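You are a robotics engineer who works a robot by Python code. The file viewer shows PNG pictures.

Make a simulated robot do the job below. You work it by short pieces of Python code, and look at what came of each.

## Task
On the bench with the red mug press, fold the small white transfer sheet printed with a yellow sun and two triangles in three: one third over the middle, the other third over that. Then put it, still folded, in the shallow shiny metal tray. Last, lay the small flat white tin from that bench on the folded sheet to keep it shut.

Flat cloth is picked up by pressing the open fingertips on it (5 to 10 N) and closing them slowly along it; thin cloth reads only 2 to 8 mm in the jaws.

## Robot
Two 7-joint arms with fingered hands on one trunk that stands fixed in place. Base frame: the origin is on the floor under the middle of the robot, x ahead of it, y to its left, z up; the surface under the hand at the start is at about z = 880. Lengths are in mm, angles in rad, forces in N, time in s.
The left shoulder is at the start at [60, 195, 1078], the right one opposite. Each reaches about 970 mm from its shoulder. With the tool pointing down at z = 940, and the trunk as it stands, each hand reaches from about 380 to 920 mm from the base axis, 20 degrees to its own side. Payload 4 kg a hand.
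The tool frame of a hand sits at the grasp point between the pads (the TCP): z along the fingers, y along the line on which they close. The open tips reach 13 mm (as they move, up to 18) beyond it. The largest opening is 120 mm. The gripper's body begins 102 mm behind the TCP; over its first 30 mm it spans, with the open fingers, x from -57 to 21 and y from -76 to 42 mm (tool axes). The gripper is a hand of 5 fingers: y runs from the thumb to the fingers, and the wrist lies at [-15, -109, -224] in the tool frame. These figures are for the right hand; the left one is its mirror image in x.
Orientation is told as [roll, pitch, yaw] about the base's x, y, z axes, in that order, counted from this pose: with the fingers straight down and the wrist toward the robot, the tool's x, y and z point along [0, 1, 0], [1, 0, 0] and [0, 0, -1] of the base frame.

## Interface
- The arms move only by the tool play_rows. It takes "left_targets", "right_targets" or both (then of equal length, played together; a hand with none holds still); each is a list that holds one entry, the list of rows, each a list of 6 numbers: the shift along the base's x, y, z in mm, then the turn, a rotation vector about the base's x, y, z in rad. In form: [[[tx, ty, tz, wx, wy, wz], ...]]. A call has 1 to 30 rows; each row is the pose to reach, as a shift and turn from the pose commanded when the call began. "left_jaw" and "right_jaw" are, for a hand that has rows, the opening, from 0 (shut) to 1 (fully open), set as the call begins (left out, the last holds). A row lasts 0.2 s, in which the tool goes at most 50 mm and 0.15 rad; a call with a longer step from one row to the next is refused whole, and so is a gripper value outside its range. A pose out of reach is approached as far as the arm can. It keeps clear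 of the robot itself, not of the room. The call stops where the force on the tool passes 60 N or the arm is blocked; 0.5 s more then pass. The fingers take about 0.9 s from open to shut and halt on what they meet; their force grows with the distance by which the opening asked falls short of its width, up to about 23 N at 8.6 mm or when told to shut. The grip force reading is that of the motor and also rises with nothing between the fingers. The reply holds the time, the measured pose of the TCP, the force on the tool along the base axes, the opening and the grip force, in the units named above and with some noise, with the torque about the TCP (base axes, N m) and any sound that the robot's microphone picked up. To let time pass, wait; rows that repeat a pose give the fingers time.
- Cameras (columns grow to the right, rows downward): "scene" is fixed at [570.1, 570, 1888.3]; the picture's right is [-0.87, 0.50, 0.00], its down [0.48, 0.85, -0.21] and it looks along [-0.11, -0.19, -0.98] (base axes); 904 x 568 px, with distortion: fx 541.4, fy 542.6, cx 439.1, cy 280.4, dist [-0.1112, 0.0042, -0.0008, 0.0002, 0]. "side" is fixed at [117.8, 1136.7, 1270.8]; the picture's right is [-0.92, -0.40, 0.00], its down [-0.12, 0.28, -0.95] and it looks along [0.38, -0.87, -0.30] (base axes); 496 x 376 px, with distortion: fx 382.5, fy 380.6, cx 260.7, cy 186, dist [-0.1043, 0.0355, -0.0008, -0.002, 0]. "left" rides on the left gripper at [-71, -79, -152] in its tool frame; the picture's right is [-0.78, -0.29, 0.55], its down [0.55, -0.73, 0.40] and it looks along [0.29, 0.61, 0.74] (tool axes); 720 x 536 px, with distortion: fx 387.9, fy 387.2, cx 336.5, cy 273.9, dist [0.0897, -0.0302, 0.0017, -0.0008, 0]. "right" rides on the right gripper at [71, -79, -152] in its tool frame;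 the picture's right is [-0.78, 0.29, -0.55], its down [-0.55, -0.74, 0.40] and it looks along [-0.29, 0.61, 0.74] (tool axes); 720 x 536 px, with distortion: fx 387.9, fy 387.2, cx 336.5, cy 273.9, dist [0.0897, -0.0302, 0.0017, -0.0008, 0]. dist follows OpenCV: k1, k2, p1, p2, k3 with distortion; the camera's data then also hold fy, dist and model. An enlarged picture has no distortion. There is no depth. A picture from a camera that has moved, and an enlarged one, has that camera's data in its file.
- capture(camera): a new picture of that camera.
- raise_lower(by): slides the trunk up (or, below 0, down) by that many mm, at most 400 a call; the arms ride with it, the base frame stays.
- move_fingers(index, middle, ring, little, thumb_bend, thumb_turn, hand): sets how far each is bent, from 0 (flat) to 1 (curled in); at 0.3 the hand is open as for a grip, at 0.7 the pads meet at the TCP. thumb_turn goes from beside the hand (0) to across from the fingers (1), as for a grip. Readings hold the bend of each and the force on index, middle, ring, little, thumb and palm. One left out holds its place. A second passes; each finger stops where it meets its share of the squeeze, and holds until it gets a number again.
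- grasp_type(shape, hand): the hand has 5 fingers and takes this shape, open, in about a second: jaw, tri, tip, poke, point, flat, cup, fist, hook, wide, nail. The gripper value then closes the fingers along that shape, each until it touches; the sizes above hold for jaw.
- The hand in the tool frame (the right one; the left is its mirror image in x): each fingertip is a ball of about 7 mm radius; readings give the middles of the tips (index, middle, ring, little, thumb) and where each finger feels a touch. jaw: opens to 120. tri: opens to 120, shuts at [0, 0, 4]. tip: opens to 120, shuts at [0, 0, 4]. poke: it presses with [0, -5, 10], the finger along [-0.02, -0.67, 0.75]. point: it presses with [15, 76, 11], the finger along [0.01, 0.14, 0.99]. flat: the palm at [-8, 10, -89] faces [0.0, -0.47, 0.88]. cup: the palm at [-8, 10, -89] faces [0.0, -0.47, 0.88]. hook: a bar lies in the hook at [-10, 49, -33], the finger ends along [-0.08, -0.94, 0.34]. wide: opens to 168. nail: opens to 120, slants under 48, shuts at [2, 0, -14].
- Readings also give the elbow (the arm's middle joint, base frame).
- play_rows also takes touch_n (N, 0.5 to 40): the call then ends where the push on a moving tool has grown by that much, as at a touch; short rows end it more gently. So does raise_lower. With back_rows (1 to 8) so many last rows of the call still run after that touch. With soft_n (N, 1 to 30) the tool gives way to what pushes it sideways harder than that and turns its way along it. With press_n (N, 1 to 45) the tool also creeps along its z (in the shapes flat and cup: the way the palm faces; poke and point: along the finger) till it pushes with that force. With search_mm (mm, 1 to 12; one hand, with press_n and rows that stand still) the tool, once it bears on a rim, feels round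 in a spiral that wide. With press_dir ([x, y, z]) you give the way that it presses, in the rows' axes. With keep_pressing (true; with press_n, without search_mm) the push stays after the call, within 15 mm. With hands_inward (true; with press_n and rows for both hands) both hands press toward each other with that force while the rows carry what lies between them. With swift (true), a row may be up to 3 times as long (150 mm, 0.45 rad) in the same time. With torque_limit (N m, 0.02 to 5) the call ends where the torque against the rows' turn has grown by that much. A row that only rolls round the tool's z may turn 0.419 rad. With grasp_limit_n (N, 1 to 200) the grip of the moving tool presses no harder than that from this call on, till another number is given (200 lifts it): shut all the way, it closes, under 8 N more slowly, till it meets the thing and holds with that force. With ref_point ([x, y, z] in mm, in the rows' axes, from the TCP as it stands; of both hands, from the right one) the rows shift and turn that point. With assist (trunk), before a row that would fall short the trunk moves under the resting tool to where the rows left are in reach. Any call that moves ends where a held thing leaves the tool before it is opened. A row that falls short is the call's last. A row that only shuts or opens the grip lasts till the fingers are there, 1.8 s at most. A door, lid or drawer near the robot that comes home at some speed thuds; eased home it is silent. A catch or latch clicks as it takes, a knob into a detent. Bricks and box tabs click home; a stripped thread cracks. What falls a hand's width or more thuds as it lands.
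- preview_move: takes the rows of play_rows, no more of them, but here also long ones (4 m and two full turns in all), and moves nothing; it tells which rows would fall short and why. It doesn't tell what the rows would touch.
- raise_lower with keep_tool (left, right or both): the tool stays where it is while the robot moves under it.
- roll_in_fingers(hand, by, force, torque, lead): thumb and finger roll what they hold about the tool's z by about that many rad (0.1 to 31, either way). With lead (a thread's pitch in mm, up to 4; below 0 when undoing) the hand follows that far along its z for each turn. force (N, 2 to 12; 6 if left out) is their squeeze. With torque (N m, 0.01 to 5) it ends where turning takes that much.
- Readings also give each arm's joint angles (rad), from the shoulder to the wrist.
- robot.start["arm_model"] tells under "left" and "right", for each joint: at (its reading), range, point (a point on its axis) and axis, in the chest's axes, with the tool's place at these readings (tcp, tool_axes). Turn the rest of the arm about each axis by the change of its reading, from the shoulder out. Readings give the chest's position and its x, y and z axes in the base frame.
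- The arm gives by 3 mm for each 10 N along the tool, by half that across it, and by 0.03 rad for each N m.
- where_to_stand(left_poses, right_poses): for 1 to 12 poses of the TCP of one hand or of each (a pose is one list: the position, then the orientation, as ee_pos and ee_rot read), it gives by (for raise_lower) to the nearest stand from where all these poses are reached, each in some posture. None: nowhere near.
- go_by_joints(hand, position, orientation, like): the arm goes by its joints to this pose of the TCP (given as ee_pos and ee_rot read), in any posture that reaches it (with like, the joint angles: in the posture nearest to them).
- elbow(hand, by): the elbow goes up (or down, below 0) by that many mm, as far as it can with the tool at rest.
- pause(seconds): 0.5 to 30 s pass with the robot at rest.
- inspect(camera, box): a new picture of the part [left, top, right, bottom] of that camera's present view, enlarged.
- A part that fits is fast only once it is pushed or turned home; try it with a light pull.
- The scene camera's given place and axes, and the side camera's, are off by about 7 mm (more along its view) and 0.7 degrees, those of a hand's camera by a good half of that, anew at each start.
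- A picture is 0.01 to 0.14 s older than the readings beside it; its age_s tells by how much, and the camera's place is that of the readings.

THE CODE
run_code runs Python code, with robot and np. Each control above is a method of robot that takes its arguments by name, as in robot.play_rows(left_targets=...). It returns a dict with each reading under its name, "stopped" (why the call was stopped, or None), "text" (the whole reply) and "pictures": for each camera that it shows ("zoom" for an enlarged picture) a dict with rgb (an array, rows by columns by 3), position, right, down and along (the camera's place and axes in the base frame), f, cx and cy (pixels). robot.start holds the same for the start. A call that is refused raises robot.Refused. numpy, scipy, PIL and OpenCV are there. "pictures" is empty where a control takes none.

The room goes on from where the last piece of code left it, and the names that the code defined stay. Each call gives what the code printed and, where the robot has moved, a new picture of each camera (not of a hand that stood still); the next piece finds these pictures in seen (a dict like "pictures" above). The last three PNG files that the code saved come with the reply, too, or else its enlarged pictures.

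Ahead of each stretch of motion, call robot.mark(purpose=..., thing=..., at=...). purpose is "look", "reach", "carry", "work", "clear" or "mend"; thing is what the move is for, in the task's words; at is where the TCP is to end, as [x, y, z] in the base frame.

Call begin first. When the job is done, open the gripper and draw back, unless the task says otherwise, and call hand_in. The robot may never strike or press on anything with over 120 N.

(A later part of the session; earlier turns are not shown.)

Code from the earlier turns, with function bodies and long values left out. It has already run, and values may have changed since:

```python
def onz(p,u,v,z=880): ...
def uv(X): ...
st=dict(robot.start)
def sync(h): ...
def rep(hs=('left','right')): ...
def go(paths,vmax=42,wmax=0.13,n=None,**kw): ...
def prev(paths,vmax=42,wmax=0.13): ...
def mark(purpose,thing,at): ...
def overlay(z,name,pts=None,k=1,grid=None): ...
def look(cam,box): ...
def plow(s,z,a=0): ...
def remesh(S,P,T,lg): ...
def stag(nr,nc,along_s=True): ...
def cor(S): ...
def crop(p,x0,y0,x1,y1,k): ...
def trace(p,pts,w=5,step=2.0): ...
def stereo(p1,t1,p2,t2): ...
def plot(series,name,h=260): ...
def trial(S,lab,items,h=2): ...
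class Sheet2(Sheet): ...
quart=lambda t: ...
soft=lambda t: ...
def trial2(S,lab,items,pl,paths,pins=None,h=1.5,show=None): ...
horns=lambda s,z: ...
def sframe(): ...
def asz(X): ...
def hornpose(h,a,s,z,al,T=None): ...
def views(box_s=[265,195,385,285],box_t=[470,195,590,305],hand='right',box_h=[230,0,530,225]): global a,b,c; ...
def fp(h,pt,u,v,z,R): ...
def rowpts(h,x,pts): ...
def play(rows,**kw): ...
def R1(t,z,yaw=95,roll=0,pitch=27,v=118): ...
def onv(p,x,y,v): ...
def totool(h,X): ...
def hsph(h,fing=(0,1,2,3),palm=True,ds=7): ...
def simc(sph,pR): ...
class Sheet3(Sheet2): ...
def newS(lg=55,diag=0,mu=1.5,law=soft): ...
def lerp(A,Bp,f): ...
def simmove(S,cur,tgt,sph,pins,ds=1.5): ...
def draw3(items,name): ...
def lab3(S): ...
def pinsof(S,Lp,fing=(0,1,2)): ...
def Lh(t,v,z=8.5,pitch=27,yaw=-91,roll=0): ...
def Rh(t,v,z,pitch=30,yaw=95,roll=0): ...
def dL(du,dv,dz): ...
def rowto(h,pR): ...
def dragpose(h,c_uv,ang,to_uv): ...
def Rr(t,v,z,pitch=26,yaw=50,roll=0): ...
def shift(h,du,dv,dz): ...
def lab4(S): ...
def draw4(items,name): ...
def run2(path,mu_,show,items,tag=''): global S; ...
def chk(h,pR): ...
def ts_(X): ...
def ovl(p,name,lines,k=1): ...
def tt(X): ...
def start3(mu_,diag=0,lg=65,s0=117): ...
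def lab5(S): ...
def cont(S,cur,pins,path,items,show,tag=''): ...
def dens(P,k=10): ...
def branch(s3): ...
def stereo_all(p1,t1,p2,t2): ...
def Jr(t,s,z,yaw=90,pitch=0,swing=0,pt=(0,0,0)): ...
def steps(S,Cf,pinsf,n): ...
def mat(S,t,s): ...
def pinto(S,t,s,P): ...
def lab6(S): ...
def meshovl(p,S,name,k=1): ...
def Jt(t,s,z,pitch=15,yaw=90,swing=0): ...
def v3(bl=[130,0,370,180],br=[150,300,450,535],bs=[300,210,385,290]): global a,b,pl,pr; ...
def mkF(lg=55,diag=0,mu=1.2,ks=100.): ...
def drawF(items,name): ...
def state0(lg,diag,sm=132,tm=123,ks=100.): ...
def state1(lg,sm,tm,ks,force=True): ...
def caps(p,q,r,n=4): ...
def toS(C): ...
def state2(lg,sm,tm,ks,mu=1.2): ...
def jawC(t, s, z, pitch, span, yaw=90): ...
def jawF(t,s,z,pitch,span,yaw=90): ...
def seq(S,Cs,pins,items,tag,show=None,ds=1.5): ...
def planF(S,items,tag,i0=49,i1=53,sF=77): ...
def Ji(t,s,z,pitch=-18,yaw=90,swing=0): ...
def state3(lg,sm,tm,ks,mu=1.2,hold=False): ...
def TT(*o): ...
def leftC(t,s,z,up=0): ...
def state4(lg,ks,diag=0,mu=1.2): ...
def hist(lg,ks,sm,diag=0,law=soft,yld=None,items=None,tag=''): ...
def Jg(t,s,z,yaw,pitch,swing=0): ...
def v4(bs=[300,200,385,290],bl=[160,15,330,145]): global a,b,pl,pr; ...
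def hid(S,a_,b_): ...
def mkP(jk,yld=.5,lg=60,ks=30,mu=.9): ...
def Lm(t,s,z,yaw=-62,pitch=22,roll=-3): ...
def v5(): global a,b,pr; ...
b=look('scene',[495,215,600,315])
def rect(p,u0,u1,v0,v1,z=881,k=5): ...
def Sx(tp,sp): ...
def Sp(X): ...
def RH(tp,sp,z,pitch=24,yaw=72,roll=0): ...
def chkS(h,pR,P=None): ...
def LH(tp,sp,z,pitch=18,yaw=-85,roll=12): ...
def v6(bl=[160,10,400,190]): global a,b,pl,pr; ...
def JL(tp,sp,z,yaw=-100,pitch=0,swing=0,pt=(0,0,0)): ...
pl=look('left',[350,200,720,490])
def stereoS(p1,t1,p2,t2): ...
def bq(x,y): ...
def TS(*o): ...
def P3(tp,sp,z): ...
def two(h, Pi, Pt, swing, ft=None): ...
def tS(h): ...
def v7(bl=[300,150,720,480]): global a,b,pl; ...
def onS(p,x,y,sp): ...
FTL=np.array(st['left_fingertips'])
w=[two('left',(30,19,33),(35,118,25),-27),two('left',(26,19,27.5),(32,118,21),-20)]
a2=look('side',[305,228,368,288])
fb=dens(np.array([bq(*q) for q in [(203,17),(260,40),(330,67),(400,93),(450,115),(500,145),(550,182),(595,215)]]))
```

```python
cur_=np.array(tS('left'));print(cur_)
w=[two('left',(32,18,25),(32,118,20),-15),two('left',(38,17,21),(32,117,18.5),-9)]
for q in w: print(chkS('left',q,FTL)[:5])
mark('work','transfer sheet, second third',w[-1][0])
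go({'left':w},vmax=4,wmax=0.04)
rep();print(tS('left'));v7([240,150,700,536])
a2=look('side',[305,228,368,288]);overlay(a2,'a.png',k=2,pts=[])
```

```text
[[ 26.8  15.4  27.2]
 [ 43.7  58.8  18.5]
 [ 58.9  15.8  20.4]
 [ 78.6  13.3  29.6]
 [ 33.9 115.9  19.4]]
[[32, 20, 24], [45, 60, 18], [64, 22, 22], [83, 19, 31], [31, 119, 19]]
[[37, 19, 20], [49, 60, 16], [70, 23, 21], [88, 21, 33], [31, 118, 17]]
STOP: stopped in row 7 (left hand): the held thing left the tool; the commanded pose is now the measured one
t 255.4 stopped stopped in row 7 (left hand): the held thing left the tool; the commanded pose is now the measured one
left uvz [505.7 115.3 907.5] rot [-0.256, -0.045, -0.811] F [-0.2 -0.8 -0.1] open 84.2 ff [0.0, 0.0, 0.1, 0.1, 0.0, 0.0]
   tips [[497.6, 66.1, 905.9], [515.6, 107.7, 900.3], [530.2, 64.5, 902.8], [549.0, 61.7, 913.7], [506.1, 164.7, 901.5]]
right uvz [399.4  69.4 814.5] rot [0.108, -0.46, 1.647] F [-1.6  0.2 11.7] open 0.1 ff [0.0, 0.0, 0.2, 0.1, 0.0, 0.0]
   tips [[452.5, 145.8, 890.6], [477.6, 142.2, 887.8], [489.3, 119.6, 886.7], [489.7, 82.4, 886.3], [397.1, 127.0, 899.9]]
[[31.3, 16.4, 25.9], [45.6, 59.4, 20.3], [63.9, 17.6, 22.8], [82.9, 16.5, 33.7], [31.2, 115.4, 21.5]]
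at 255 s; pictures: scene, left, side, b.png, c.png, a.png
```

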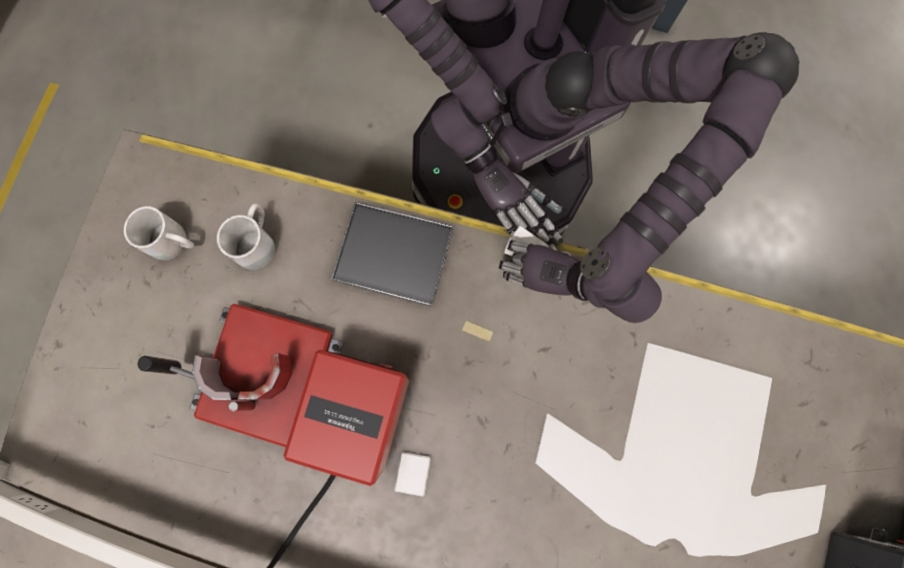

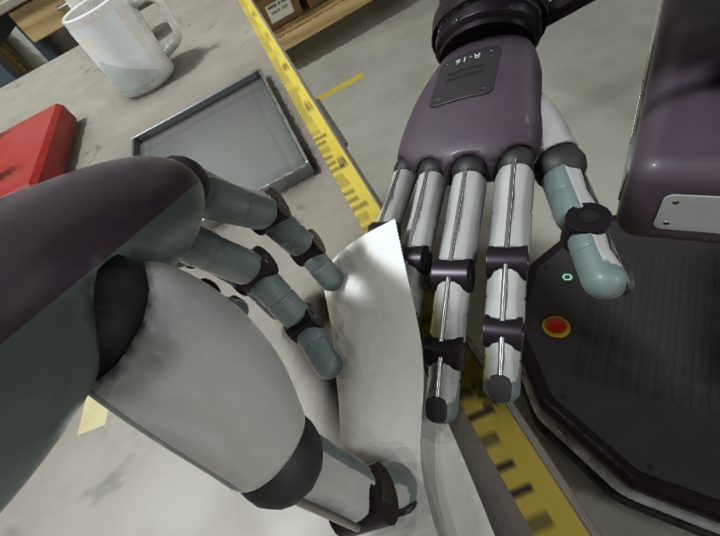

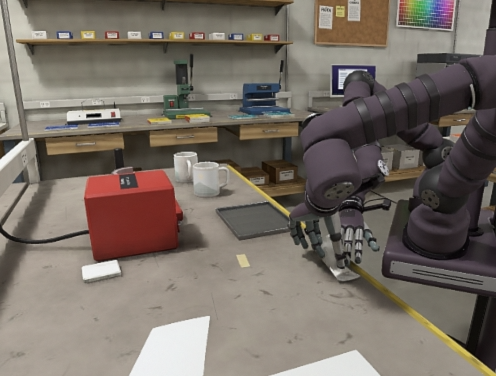

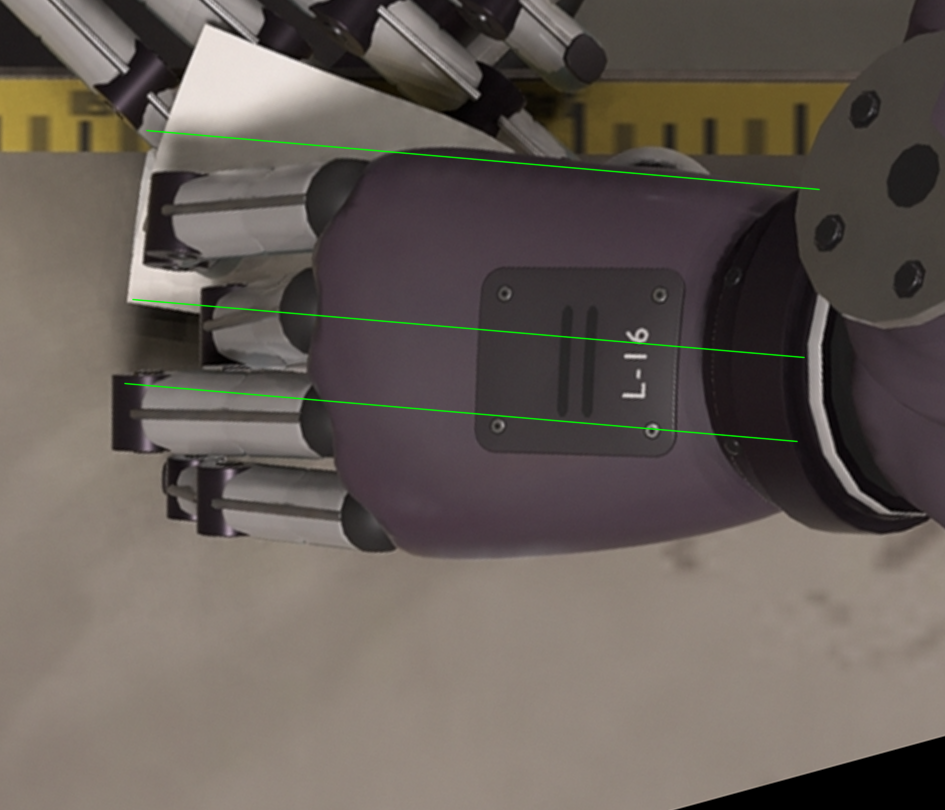

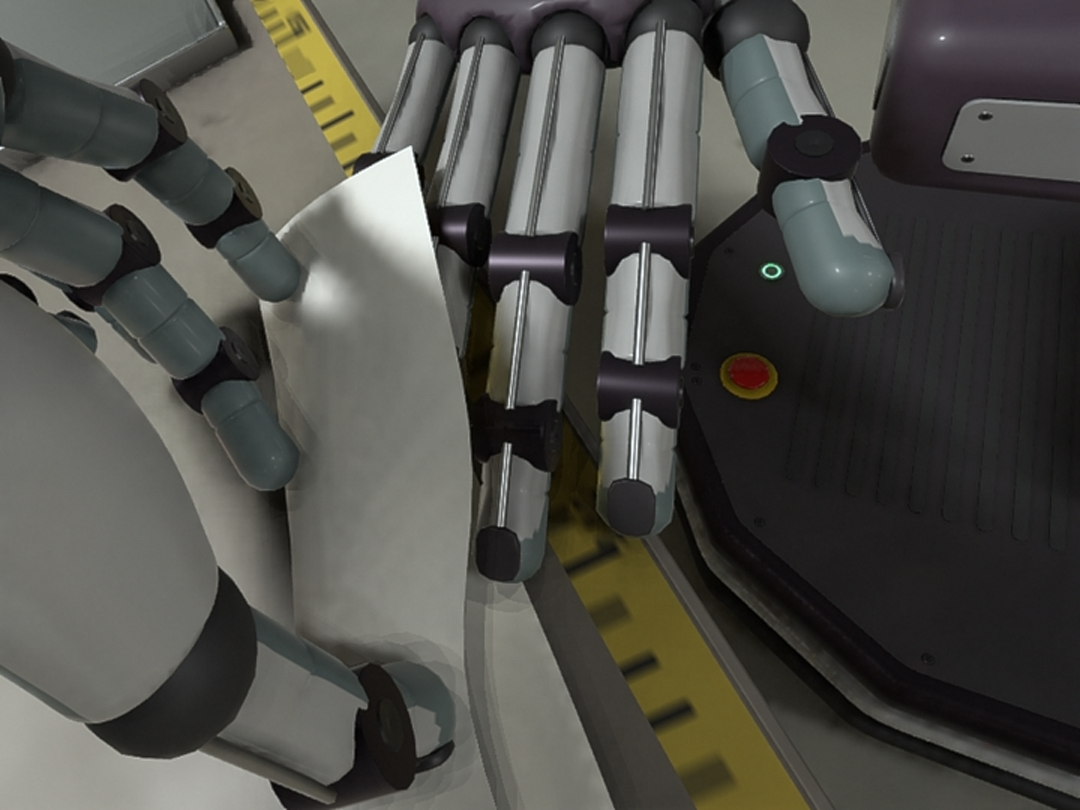

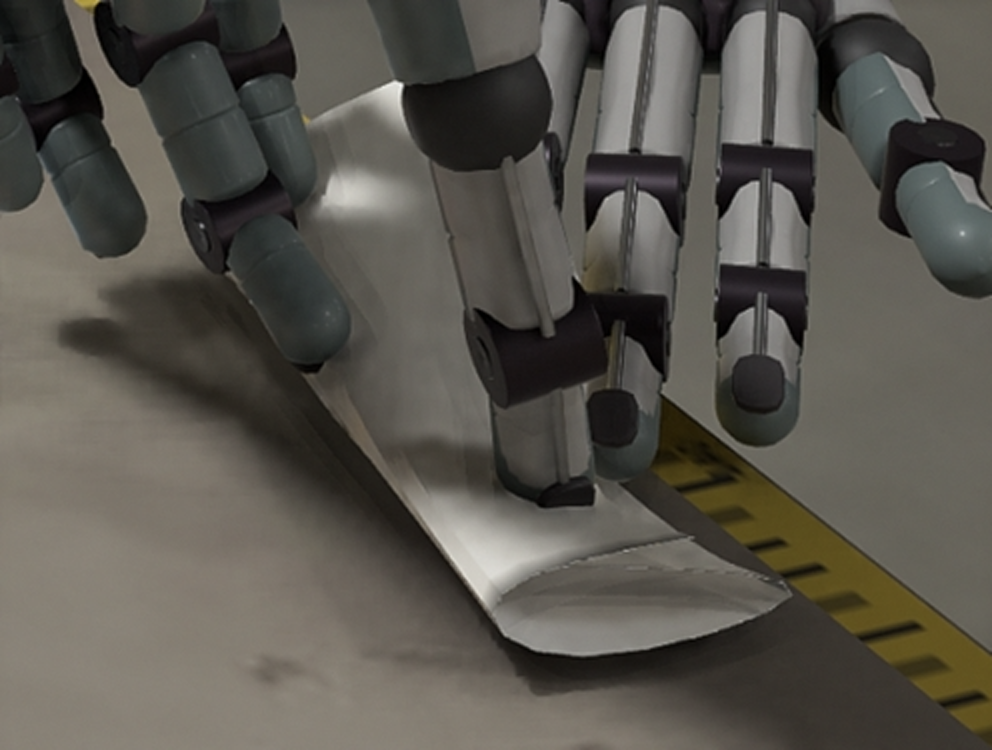

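```python
FTL=np.array(st['left_fingertips']);sync('left')
w=[two('left',(31,16.5,19.5),(31,115.5,19),-9),two('left',(37,16,17),(31,115.5,18.5),-6),two('left',(42,15.5,16),(31,115.5,18),-4)]
for q in w: print(chkS('left',q,FTL)[:5])
r=go({'left':w},vmax=4.5,wmax=0.04)
rep();print(tS('left'));v7([240,150,700,536])
a2=look('side',[305,228,368,288]);overlay(a2,'a.png',k=2,pts=[])
```

```text
[[31, 16, 19], [45, 59, 17], [63, 17, 19], [81, 16, 32], [31, 115, 19]]
[[37, 16, 17], [49, 60, 16], [69, 19, 18], [86, 18, 32], [31, 114, 18]]
[[42, 15, 16], [52, 60, 15], [74, 20, 18], [91, 20, 33], [31, 114, 18]]
STOP: stopped in row 9 (left hand): the held thing left the tool; the commanded pose is now the measured one
t 257.7 stopped stopped in row 9 (left hand): the held thing left the tool; the commanded pose is now the measured one
left uvz [510.2 114.4 901.5] rot [-0.097, 0.008, -0.732] F [-0.4 -0.4 -0.4] open 83.8 ff [0.0, 0.0, 0.1, 0.0, 0.0, 0.0]
   tips [[506.7, 65.0, 896.3], [521.7, 108.1, 895.6], [539.4, 66.0, 898.3], [556.5, 64.0, 911.9], [507.3, 164.1, 898.0]]
right uvz [399.4  69.4 814.6] rot [0.108, -0.46, 1.647] F [ 0.7  0.8 11.7] open 0.1 ff [0.1, 0.0, 0.2, 0.0, 0.1, 0.1]
   tips [[452.4, 145.9, 890.7], [477.5, 142.2, 887.9], [489.2, 119.7, 886.8], [489.6, 82.5, 886.4], [397.0, 127.0, 900.0]]
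[[40.5, 16.1, 16.3], [51.6, 60.3, 15.6], [72.9, 19.9, 18.3], [90.1, 19.4, 31.9], [32.4, 114.9, 18.0]]
at 258 s; pictures: scene, left, side, b.png, c.png, a.png
```

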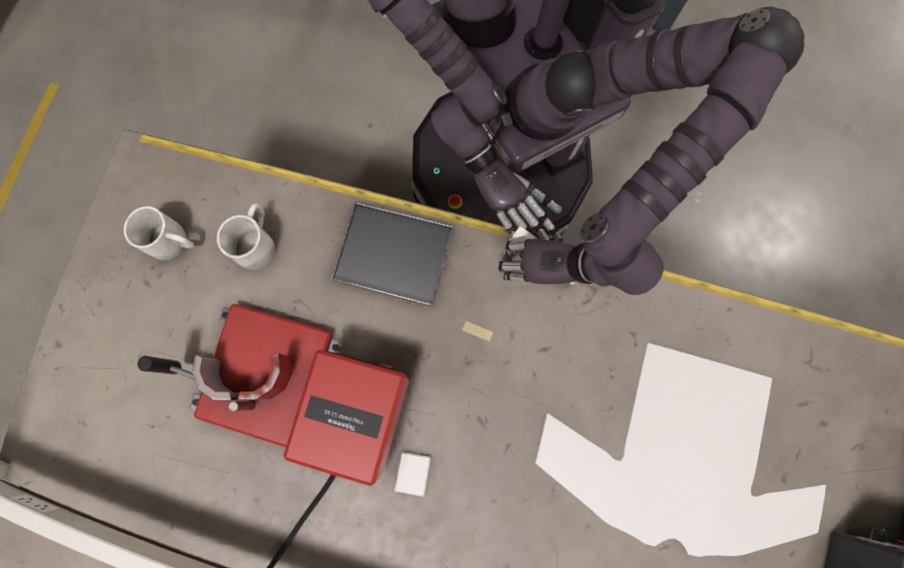

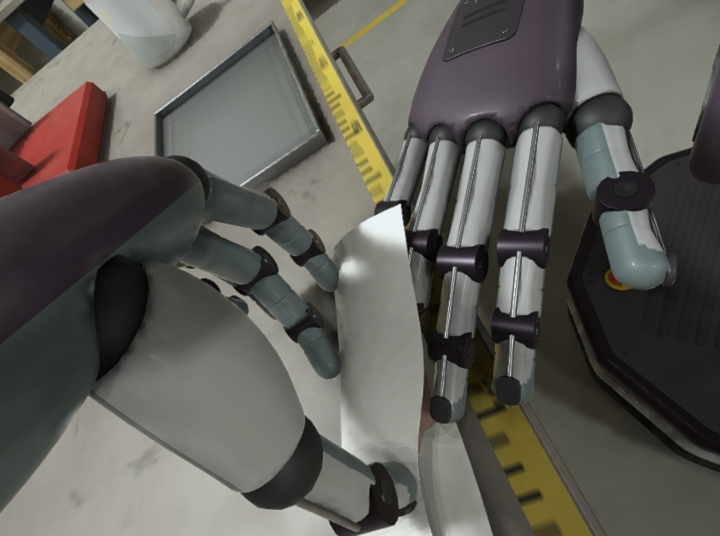

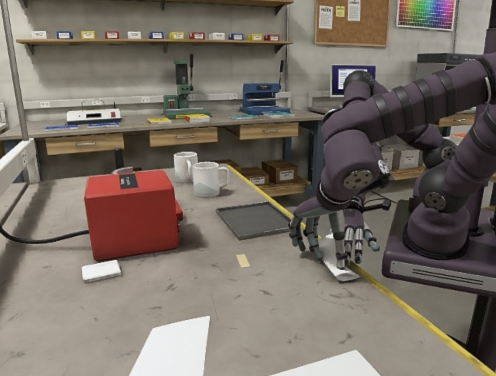

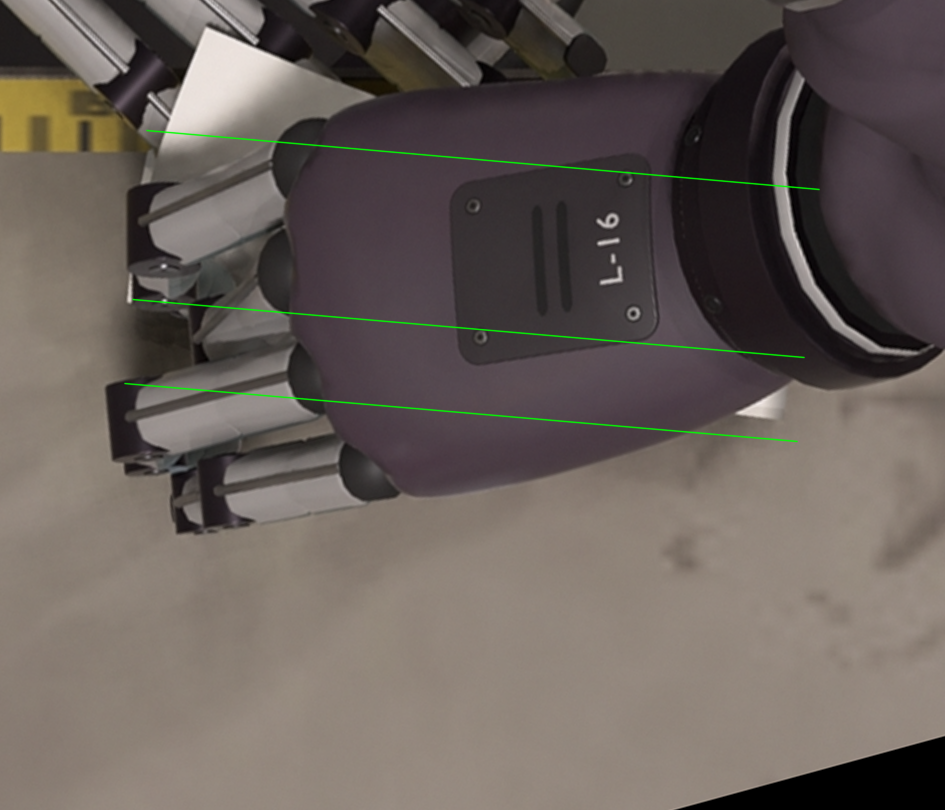

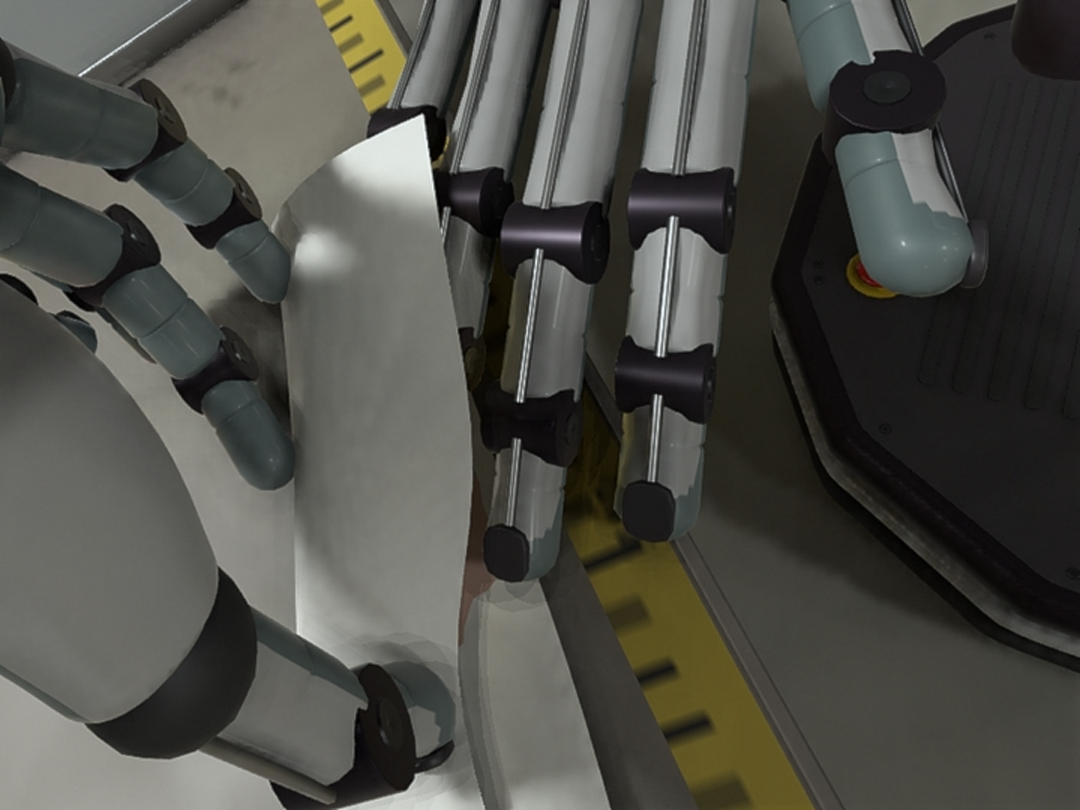

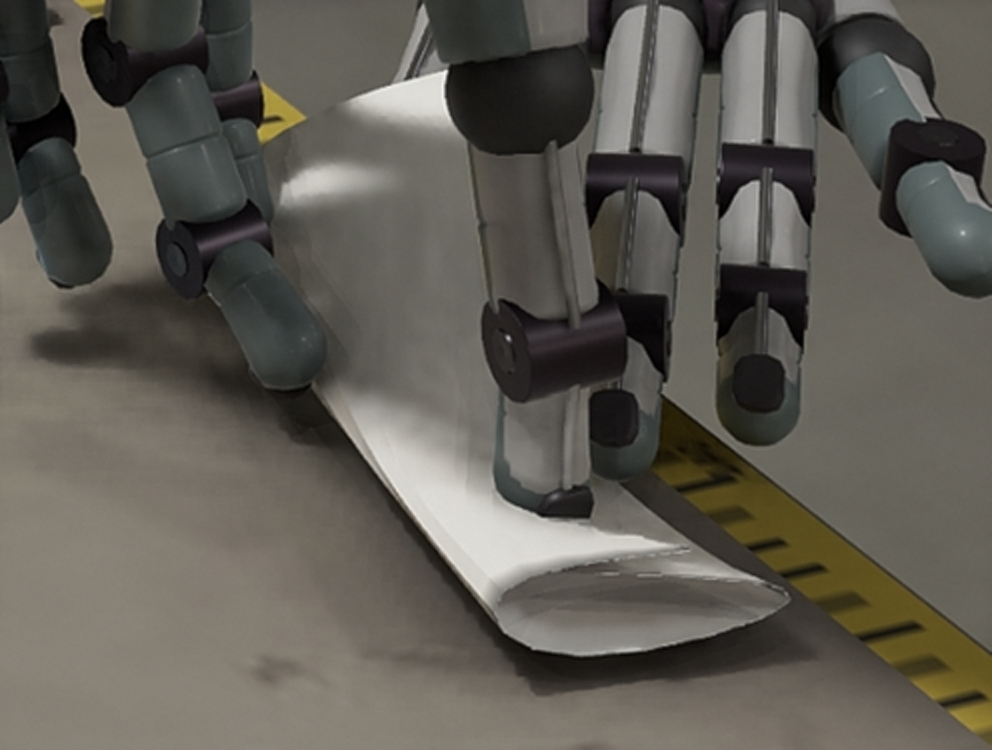

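```python
z_=look('left',[300,185,440,330]);overlay(z_,'c.png',k=1.4,pts=[])
a3=look('side',[316,228,342,256]);overlay(a3,'a.png',k=2,pts=[])
b3=look('scene',[498,218,538,268]);overlay(b3,'b.png',k=1,pts=[])
ea=dens(np.array([(445,70),(390,83),(340,102),(305,122),(285,150),(272,200)])/2)
stereoS(pl,np.array([(380,133),(345,152),(320,167),(300,185),(285,203)])/1.5,a2,ea)
```

```text
[253.3  88.7] [[1.0, 1.7, 33.0], [7.6, -32.1, -4.3]]
[230.  101.3] [[12.1, -4.6, 25.5], [13.9, -11.1, 18.2]]
[213.3 111.3] []
[200.  123.3] []
[190.  135.3] []
at 258 s; pictures: c.png, a.png, b.png
```

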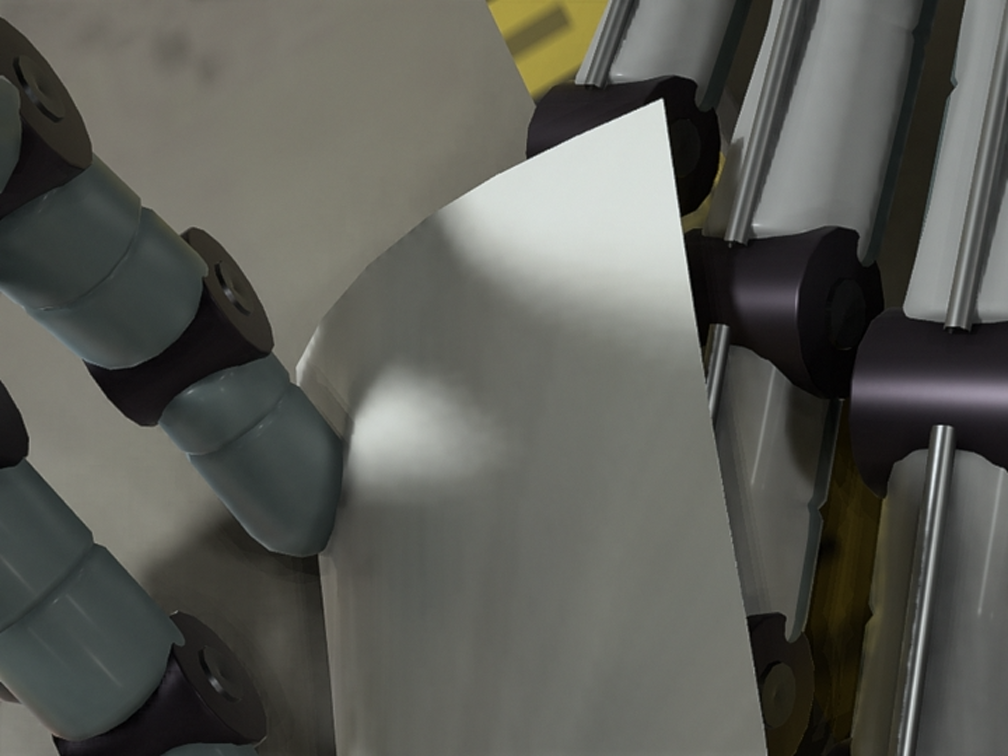

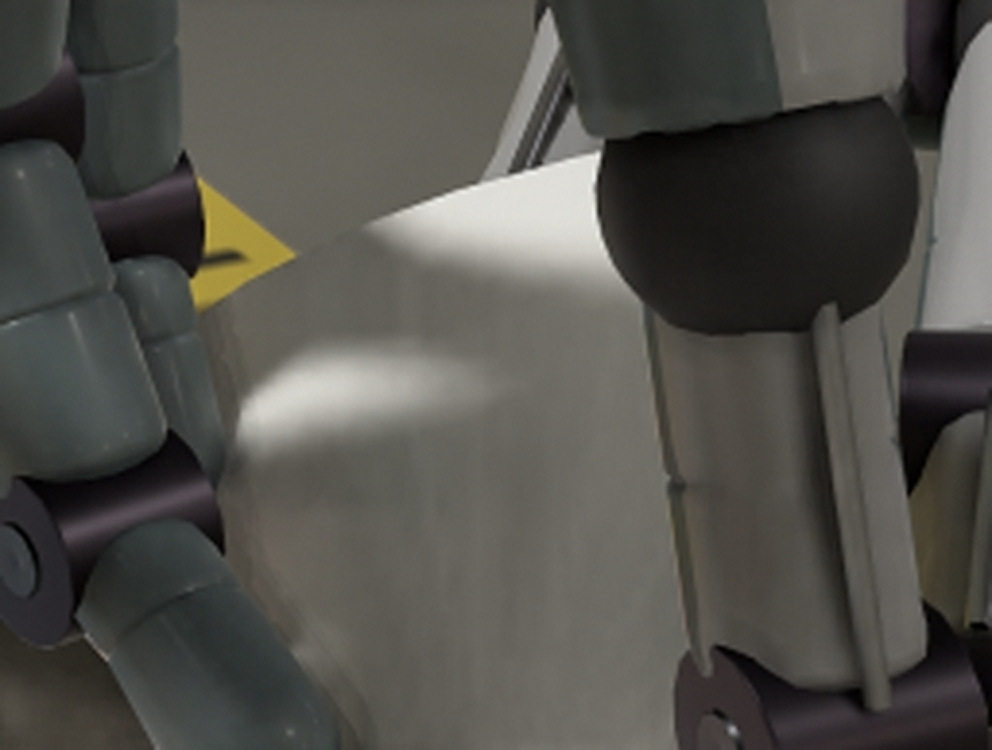

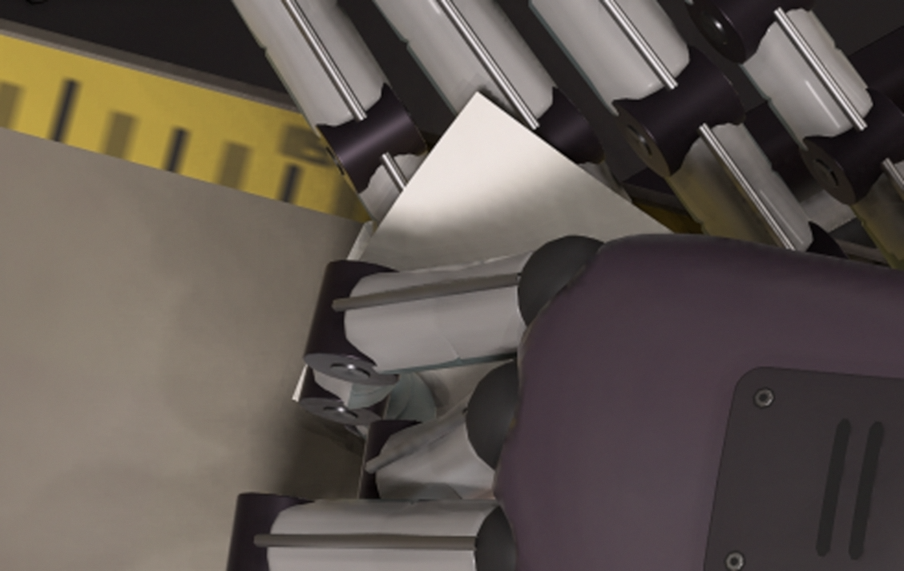

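```python
FTL=np.array(st['left_fingertips']);sync('left')
w=[two('left',(44,17,27),(32,115,13),-4),two('left',(38,19,35),(32,115,9),-3),two('left',(31,20,35),(32,115,6.5),-3)]
for q in w: print(chkS('left',q,FTL))
mark('work','transfer sheet, second third',w[-1][0])
r=go({'left':w},vmax=7,wmax=0.06)
if r['stopped']: r=go({'left':w[-1:]},vmax=7,wmax=0.06)
rep();print(tS('left'));v7([240,150,700,536])
a2=look('side',[305,228,368,288]);overlay(a2,'a.png',k=2,pts=[])
```

```text
[[44, 17, 27], [53, 61, 20], [76, 22, 30], [92, 25, 44], [32, 114, 13], [38, 43, 123], [96, 67, 119], [-36, 155, 167], [45, 211, 227]]
[[38, 19, 35], [50, 61, 23], [70, 23, 38], [86, 26, 53], [32, 114, 9], [31, 57, 127], [90, 77, 122], [-39, 177, 154], [43, 235, 211]]
[[31, 20, 35], [46, 61, 22], [63, 22, 38], [79, 24, 53], [32, 114, 6], [26, 61, 126], [87, 76, 121], [-34, 187, 149], [52, 240, 205]]
t 260.0 stopped None
left uvz [505.1 118.4 907.7] rot [-0.051, -0.289, -0.819] F [1.9 0.2 9.3] open 83.6 ff [0.0, 0.1, 0.1, 0.0, 0.0, 0.0]
   tips [[497.5, 70.1, 916.8], [516.1, 109.8, 904.6], [530.1, 69.3, 920.4], [546.4, 70.2, 935.0], [506.1, 164.2, 889.4]]
right uvz [399.1  69.4 814.6] rot [0.108, -0.46, 1.649] F [-2.5 -1.3 12.7] open 0.1 ff [0.0, 0.0, 0.3, 0.0, 0.1, 0.0]
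   tips [[452.0, 146.0, 890.7], [477.1, 142.4, 887.9], [488.9, 119.9, 886.8], [489.3, 82.7, 886.4], [396.6, 127.0, 900.0]]
[[30.8, 20.4, 36.8], [45.9, 61.5, 24.6], [63.4, 22.4, 40.4], [79.5, 24.7, 55.0], [31.2, 114.9, 9.4]]
at 260 s; pictures: scene, left, side, b.png, c.png, a.png
```

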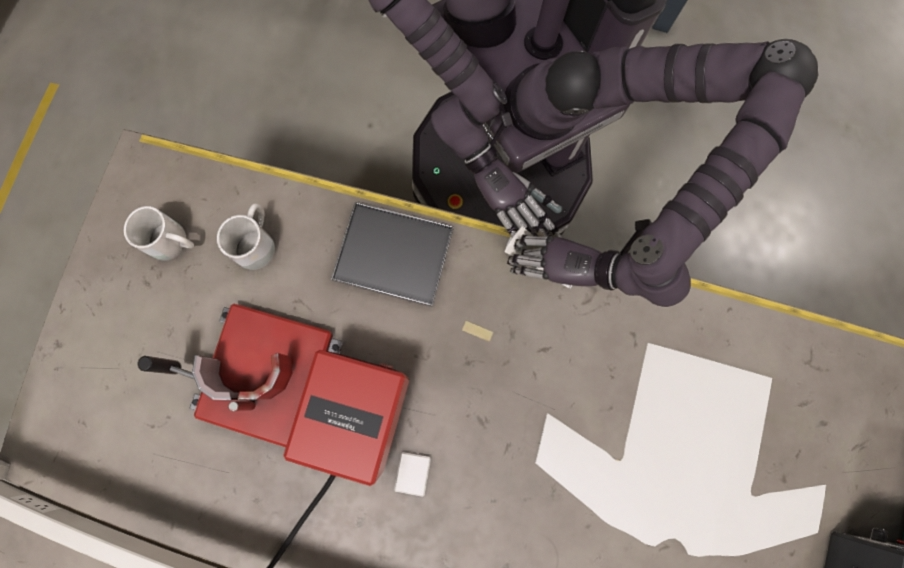

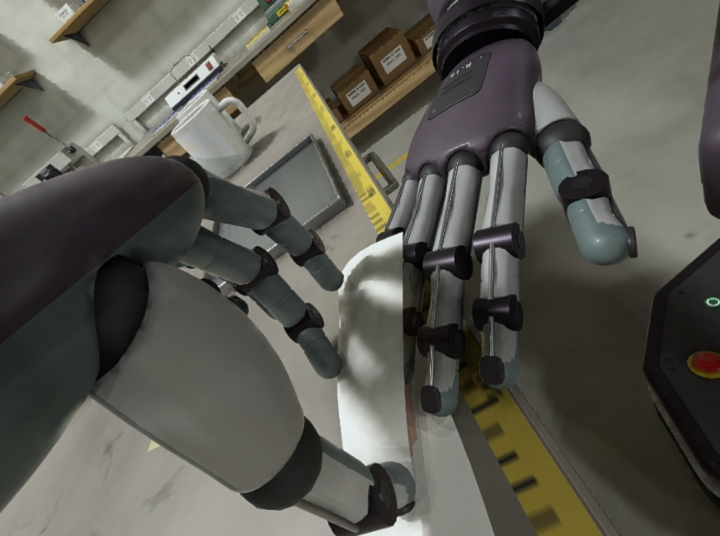

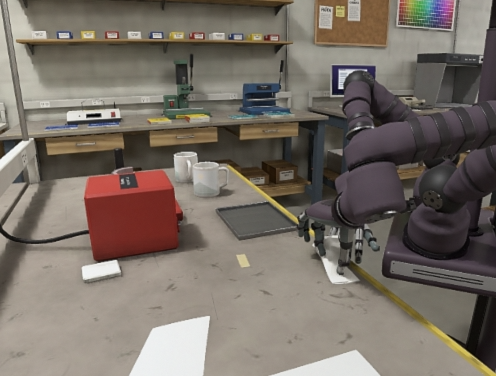

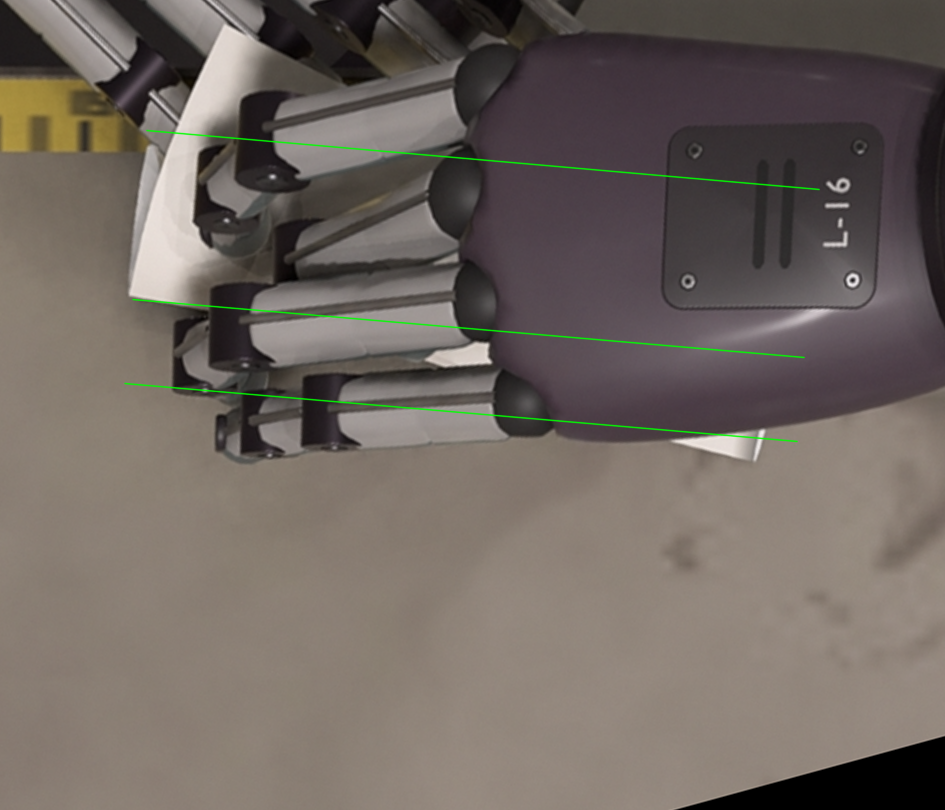

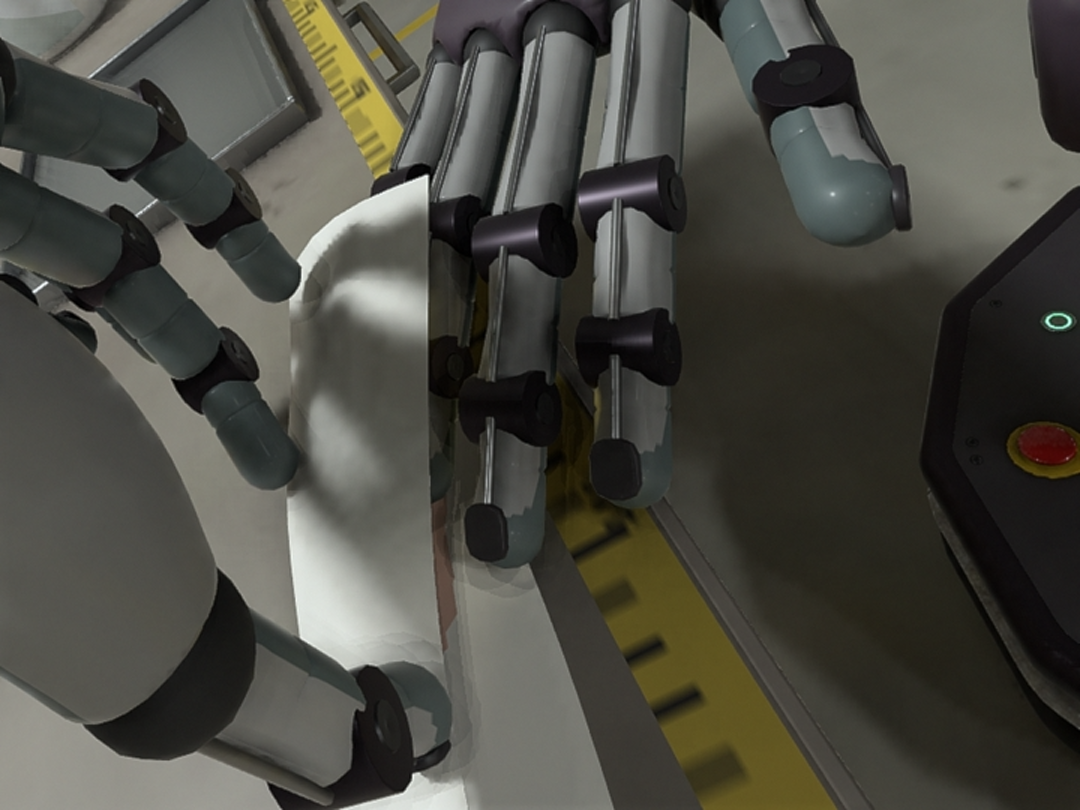

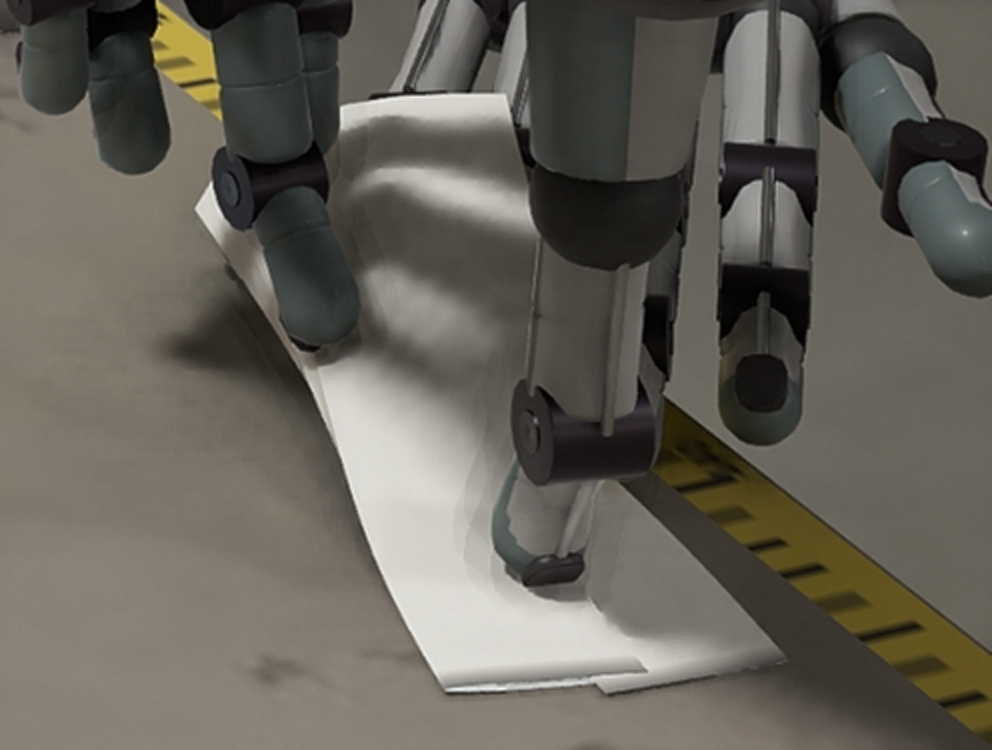

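```python
FTL=np.array(st['left_fingertips']);sync('left')
w=[two('left',(30,24,38),(33,118,26),-4),two('left',(30,34,39),(55,128,34),-10),two('left',(33,42,39),(74,131,24),-15)]
for q in w: print(chkS('left',q,FTL))
prev({'left':w})
mark('mend','transfer sheet, second third',w[-1][0])
r=go({'left':w[:1]},vmax=10,wmax=0.08)
rep();print(tS('left'));v7([240,150,700,536])
a2=look('side',[305,228,368,288]);overlay(a2,'a.png',k=2,pts=[])
```

```text
[[30, 24, 38], [46, 66, 31], [62, 24, 41], [79, 24, 55], [33, 121, 25], [29, 49, 135], [90, 63, 131], [-27, 171, 181], [62, 211, 242]]
[[29, 34, 39], [55, 71, 34], [62, 26, 38], [79, 20, 50], [55, 129, 33], [43, 49, 137], [105, 48, 127], [21, 175, 198], [123, 187, 253]]
[[33, 42, 39], [63, 74, 29], [62, 28, 35], [80, 20, 46], [73, 130, 24], [60, 60, 133], [119, 47, 118], [67, 191, 187], [175, 187, 229]]
8 every row is in reach
left fingertips at the last pose, as now bent (base frame): [[289.0, 419.0, 918.0], [292.0, 463.0, 906.0], [321.0, 428.0, 914.0], [340.0, 434.0, 925.0], [264.0, 513.0, 901.0]]
STOP: stopped in row 4 (left hand): the held thing left the tool; the commanded pose is now the measured one
t 261.3 stopped stopped in row 4 (left hand): the held thing left the tool; the commanded pose is now the measured one
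left uvz [504.8 120.8 910.4] rot [-0.064, -0.21, -0.841] F [-0.4 -0.3  0.4] open 83.7 ff [0.1, 0.0, 0.0, 0.0, 0.0, 0.0]
   tips [[496.0, 72.1, 915.7], [515.6, 112.3, 906.5], [528.7, 70.2, 918.9], [545.1, 69.5, 933.4], [507.3, 169.5, 896.8]]
right uvz [399.2  69.7 814.6] rot [0.106, -0.46, 1.647] F [-0.1  0.2 11.7] open 0.1 ff [0.0, 0.1, 0.2, 0.0, 0.1, 0.1]
   tips [[452.2, 146.2, 890.7], [477.3, 142.5, 887.9], [489.0, 120.0, 886.9], [489.8, 83.2, 885.8], [396.8, 127.4, 899.9]]
[[29.2, 22.2, 35.7], [45.2, 64.0, 26.5], [61.9, 23.2, 38.9], [78.3, 23.9, 53.4], [31.9, 120.2, 16.8]]
at 261 s; pictures: scene, left, side, b.png, c.png, a.png
```

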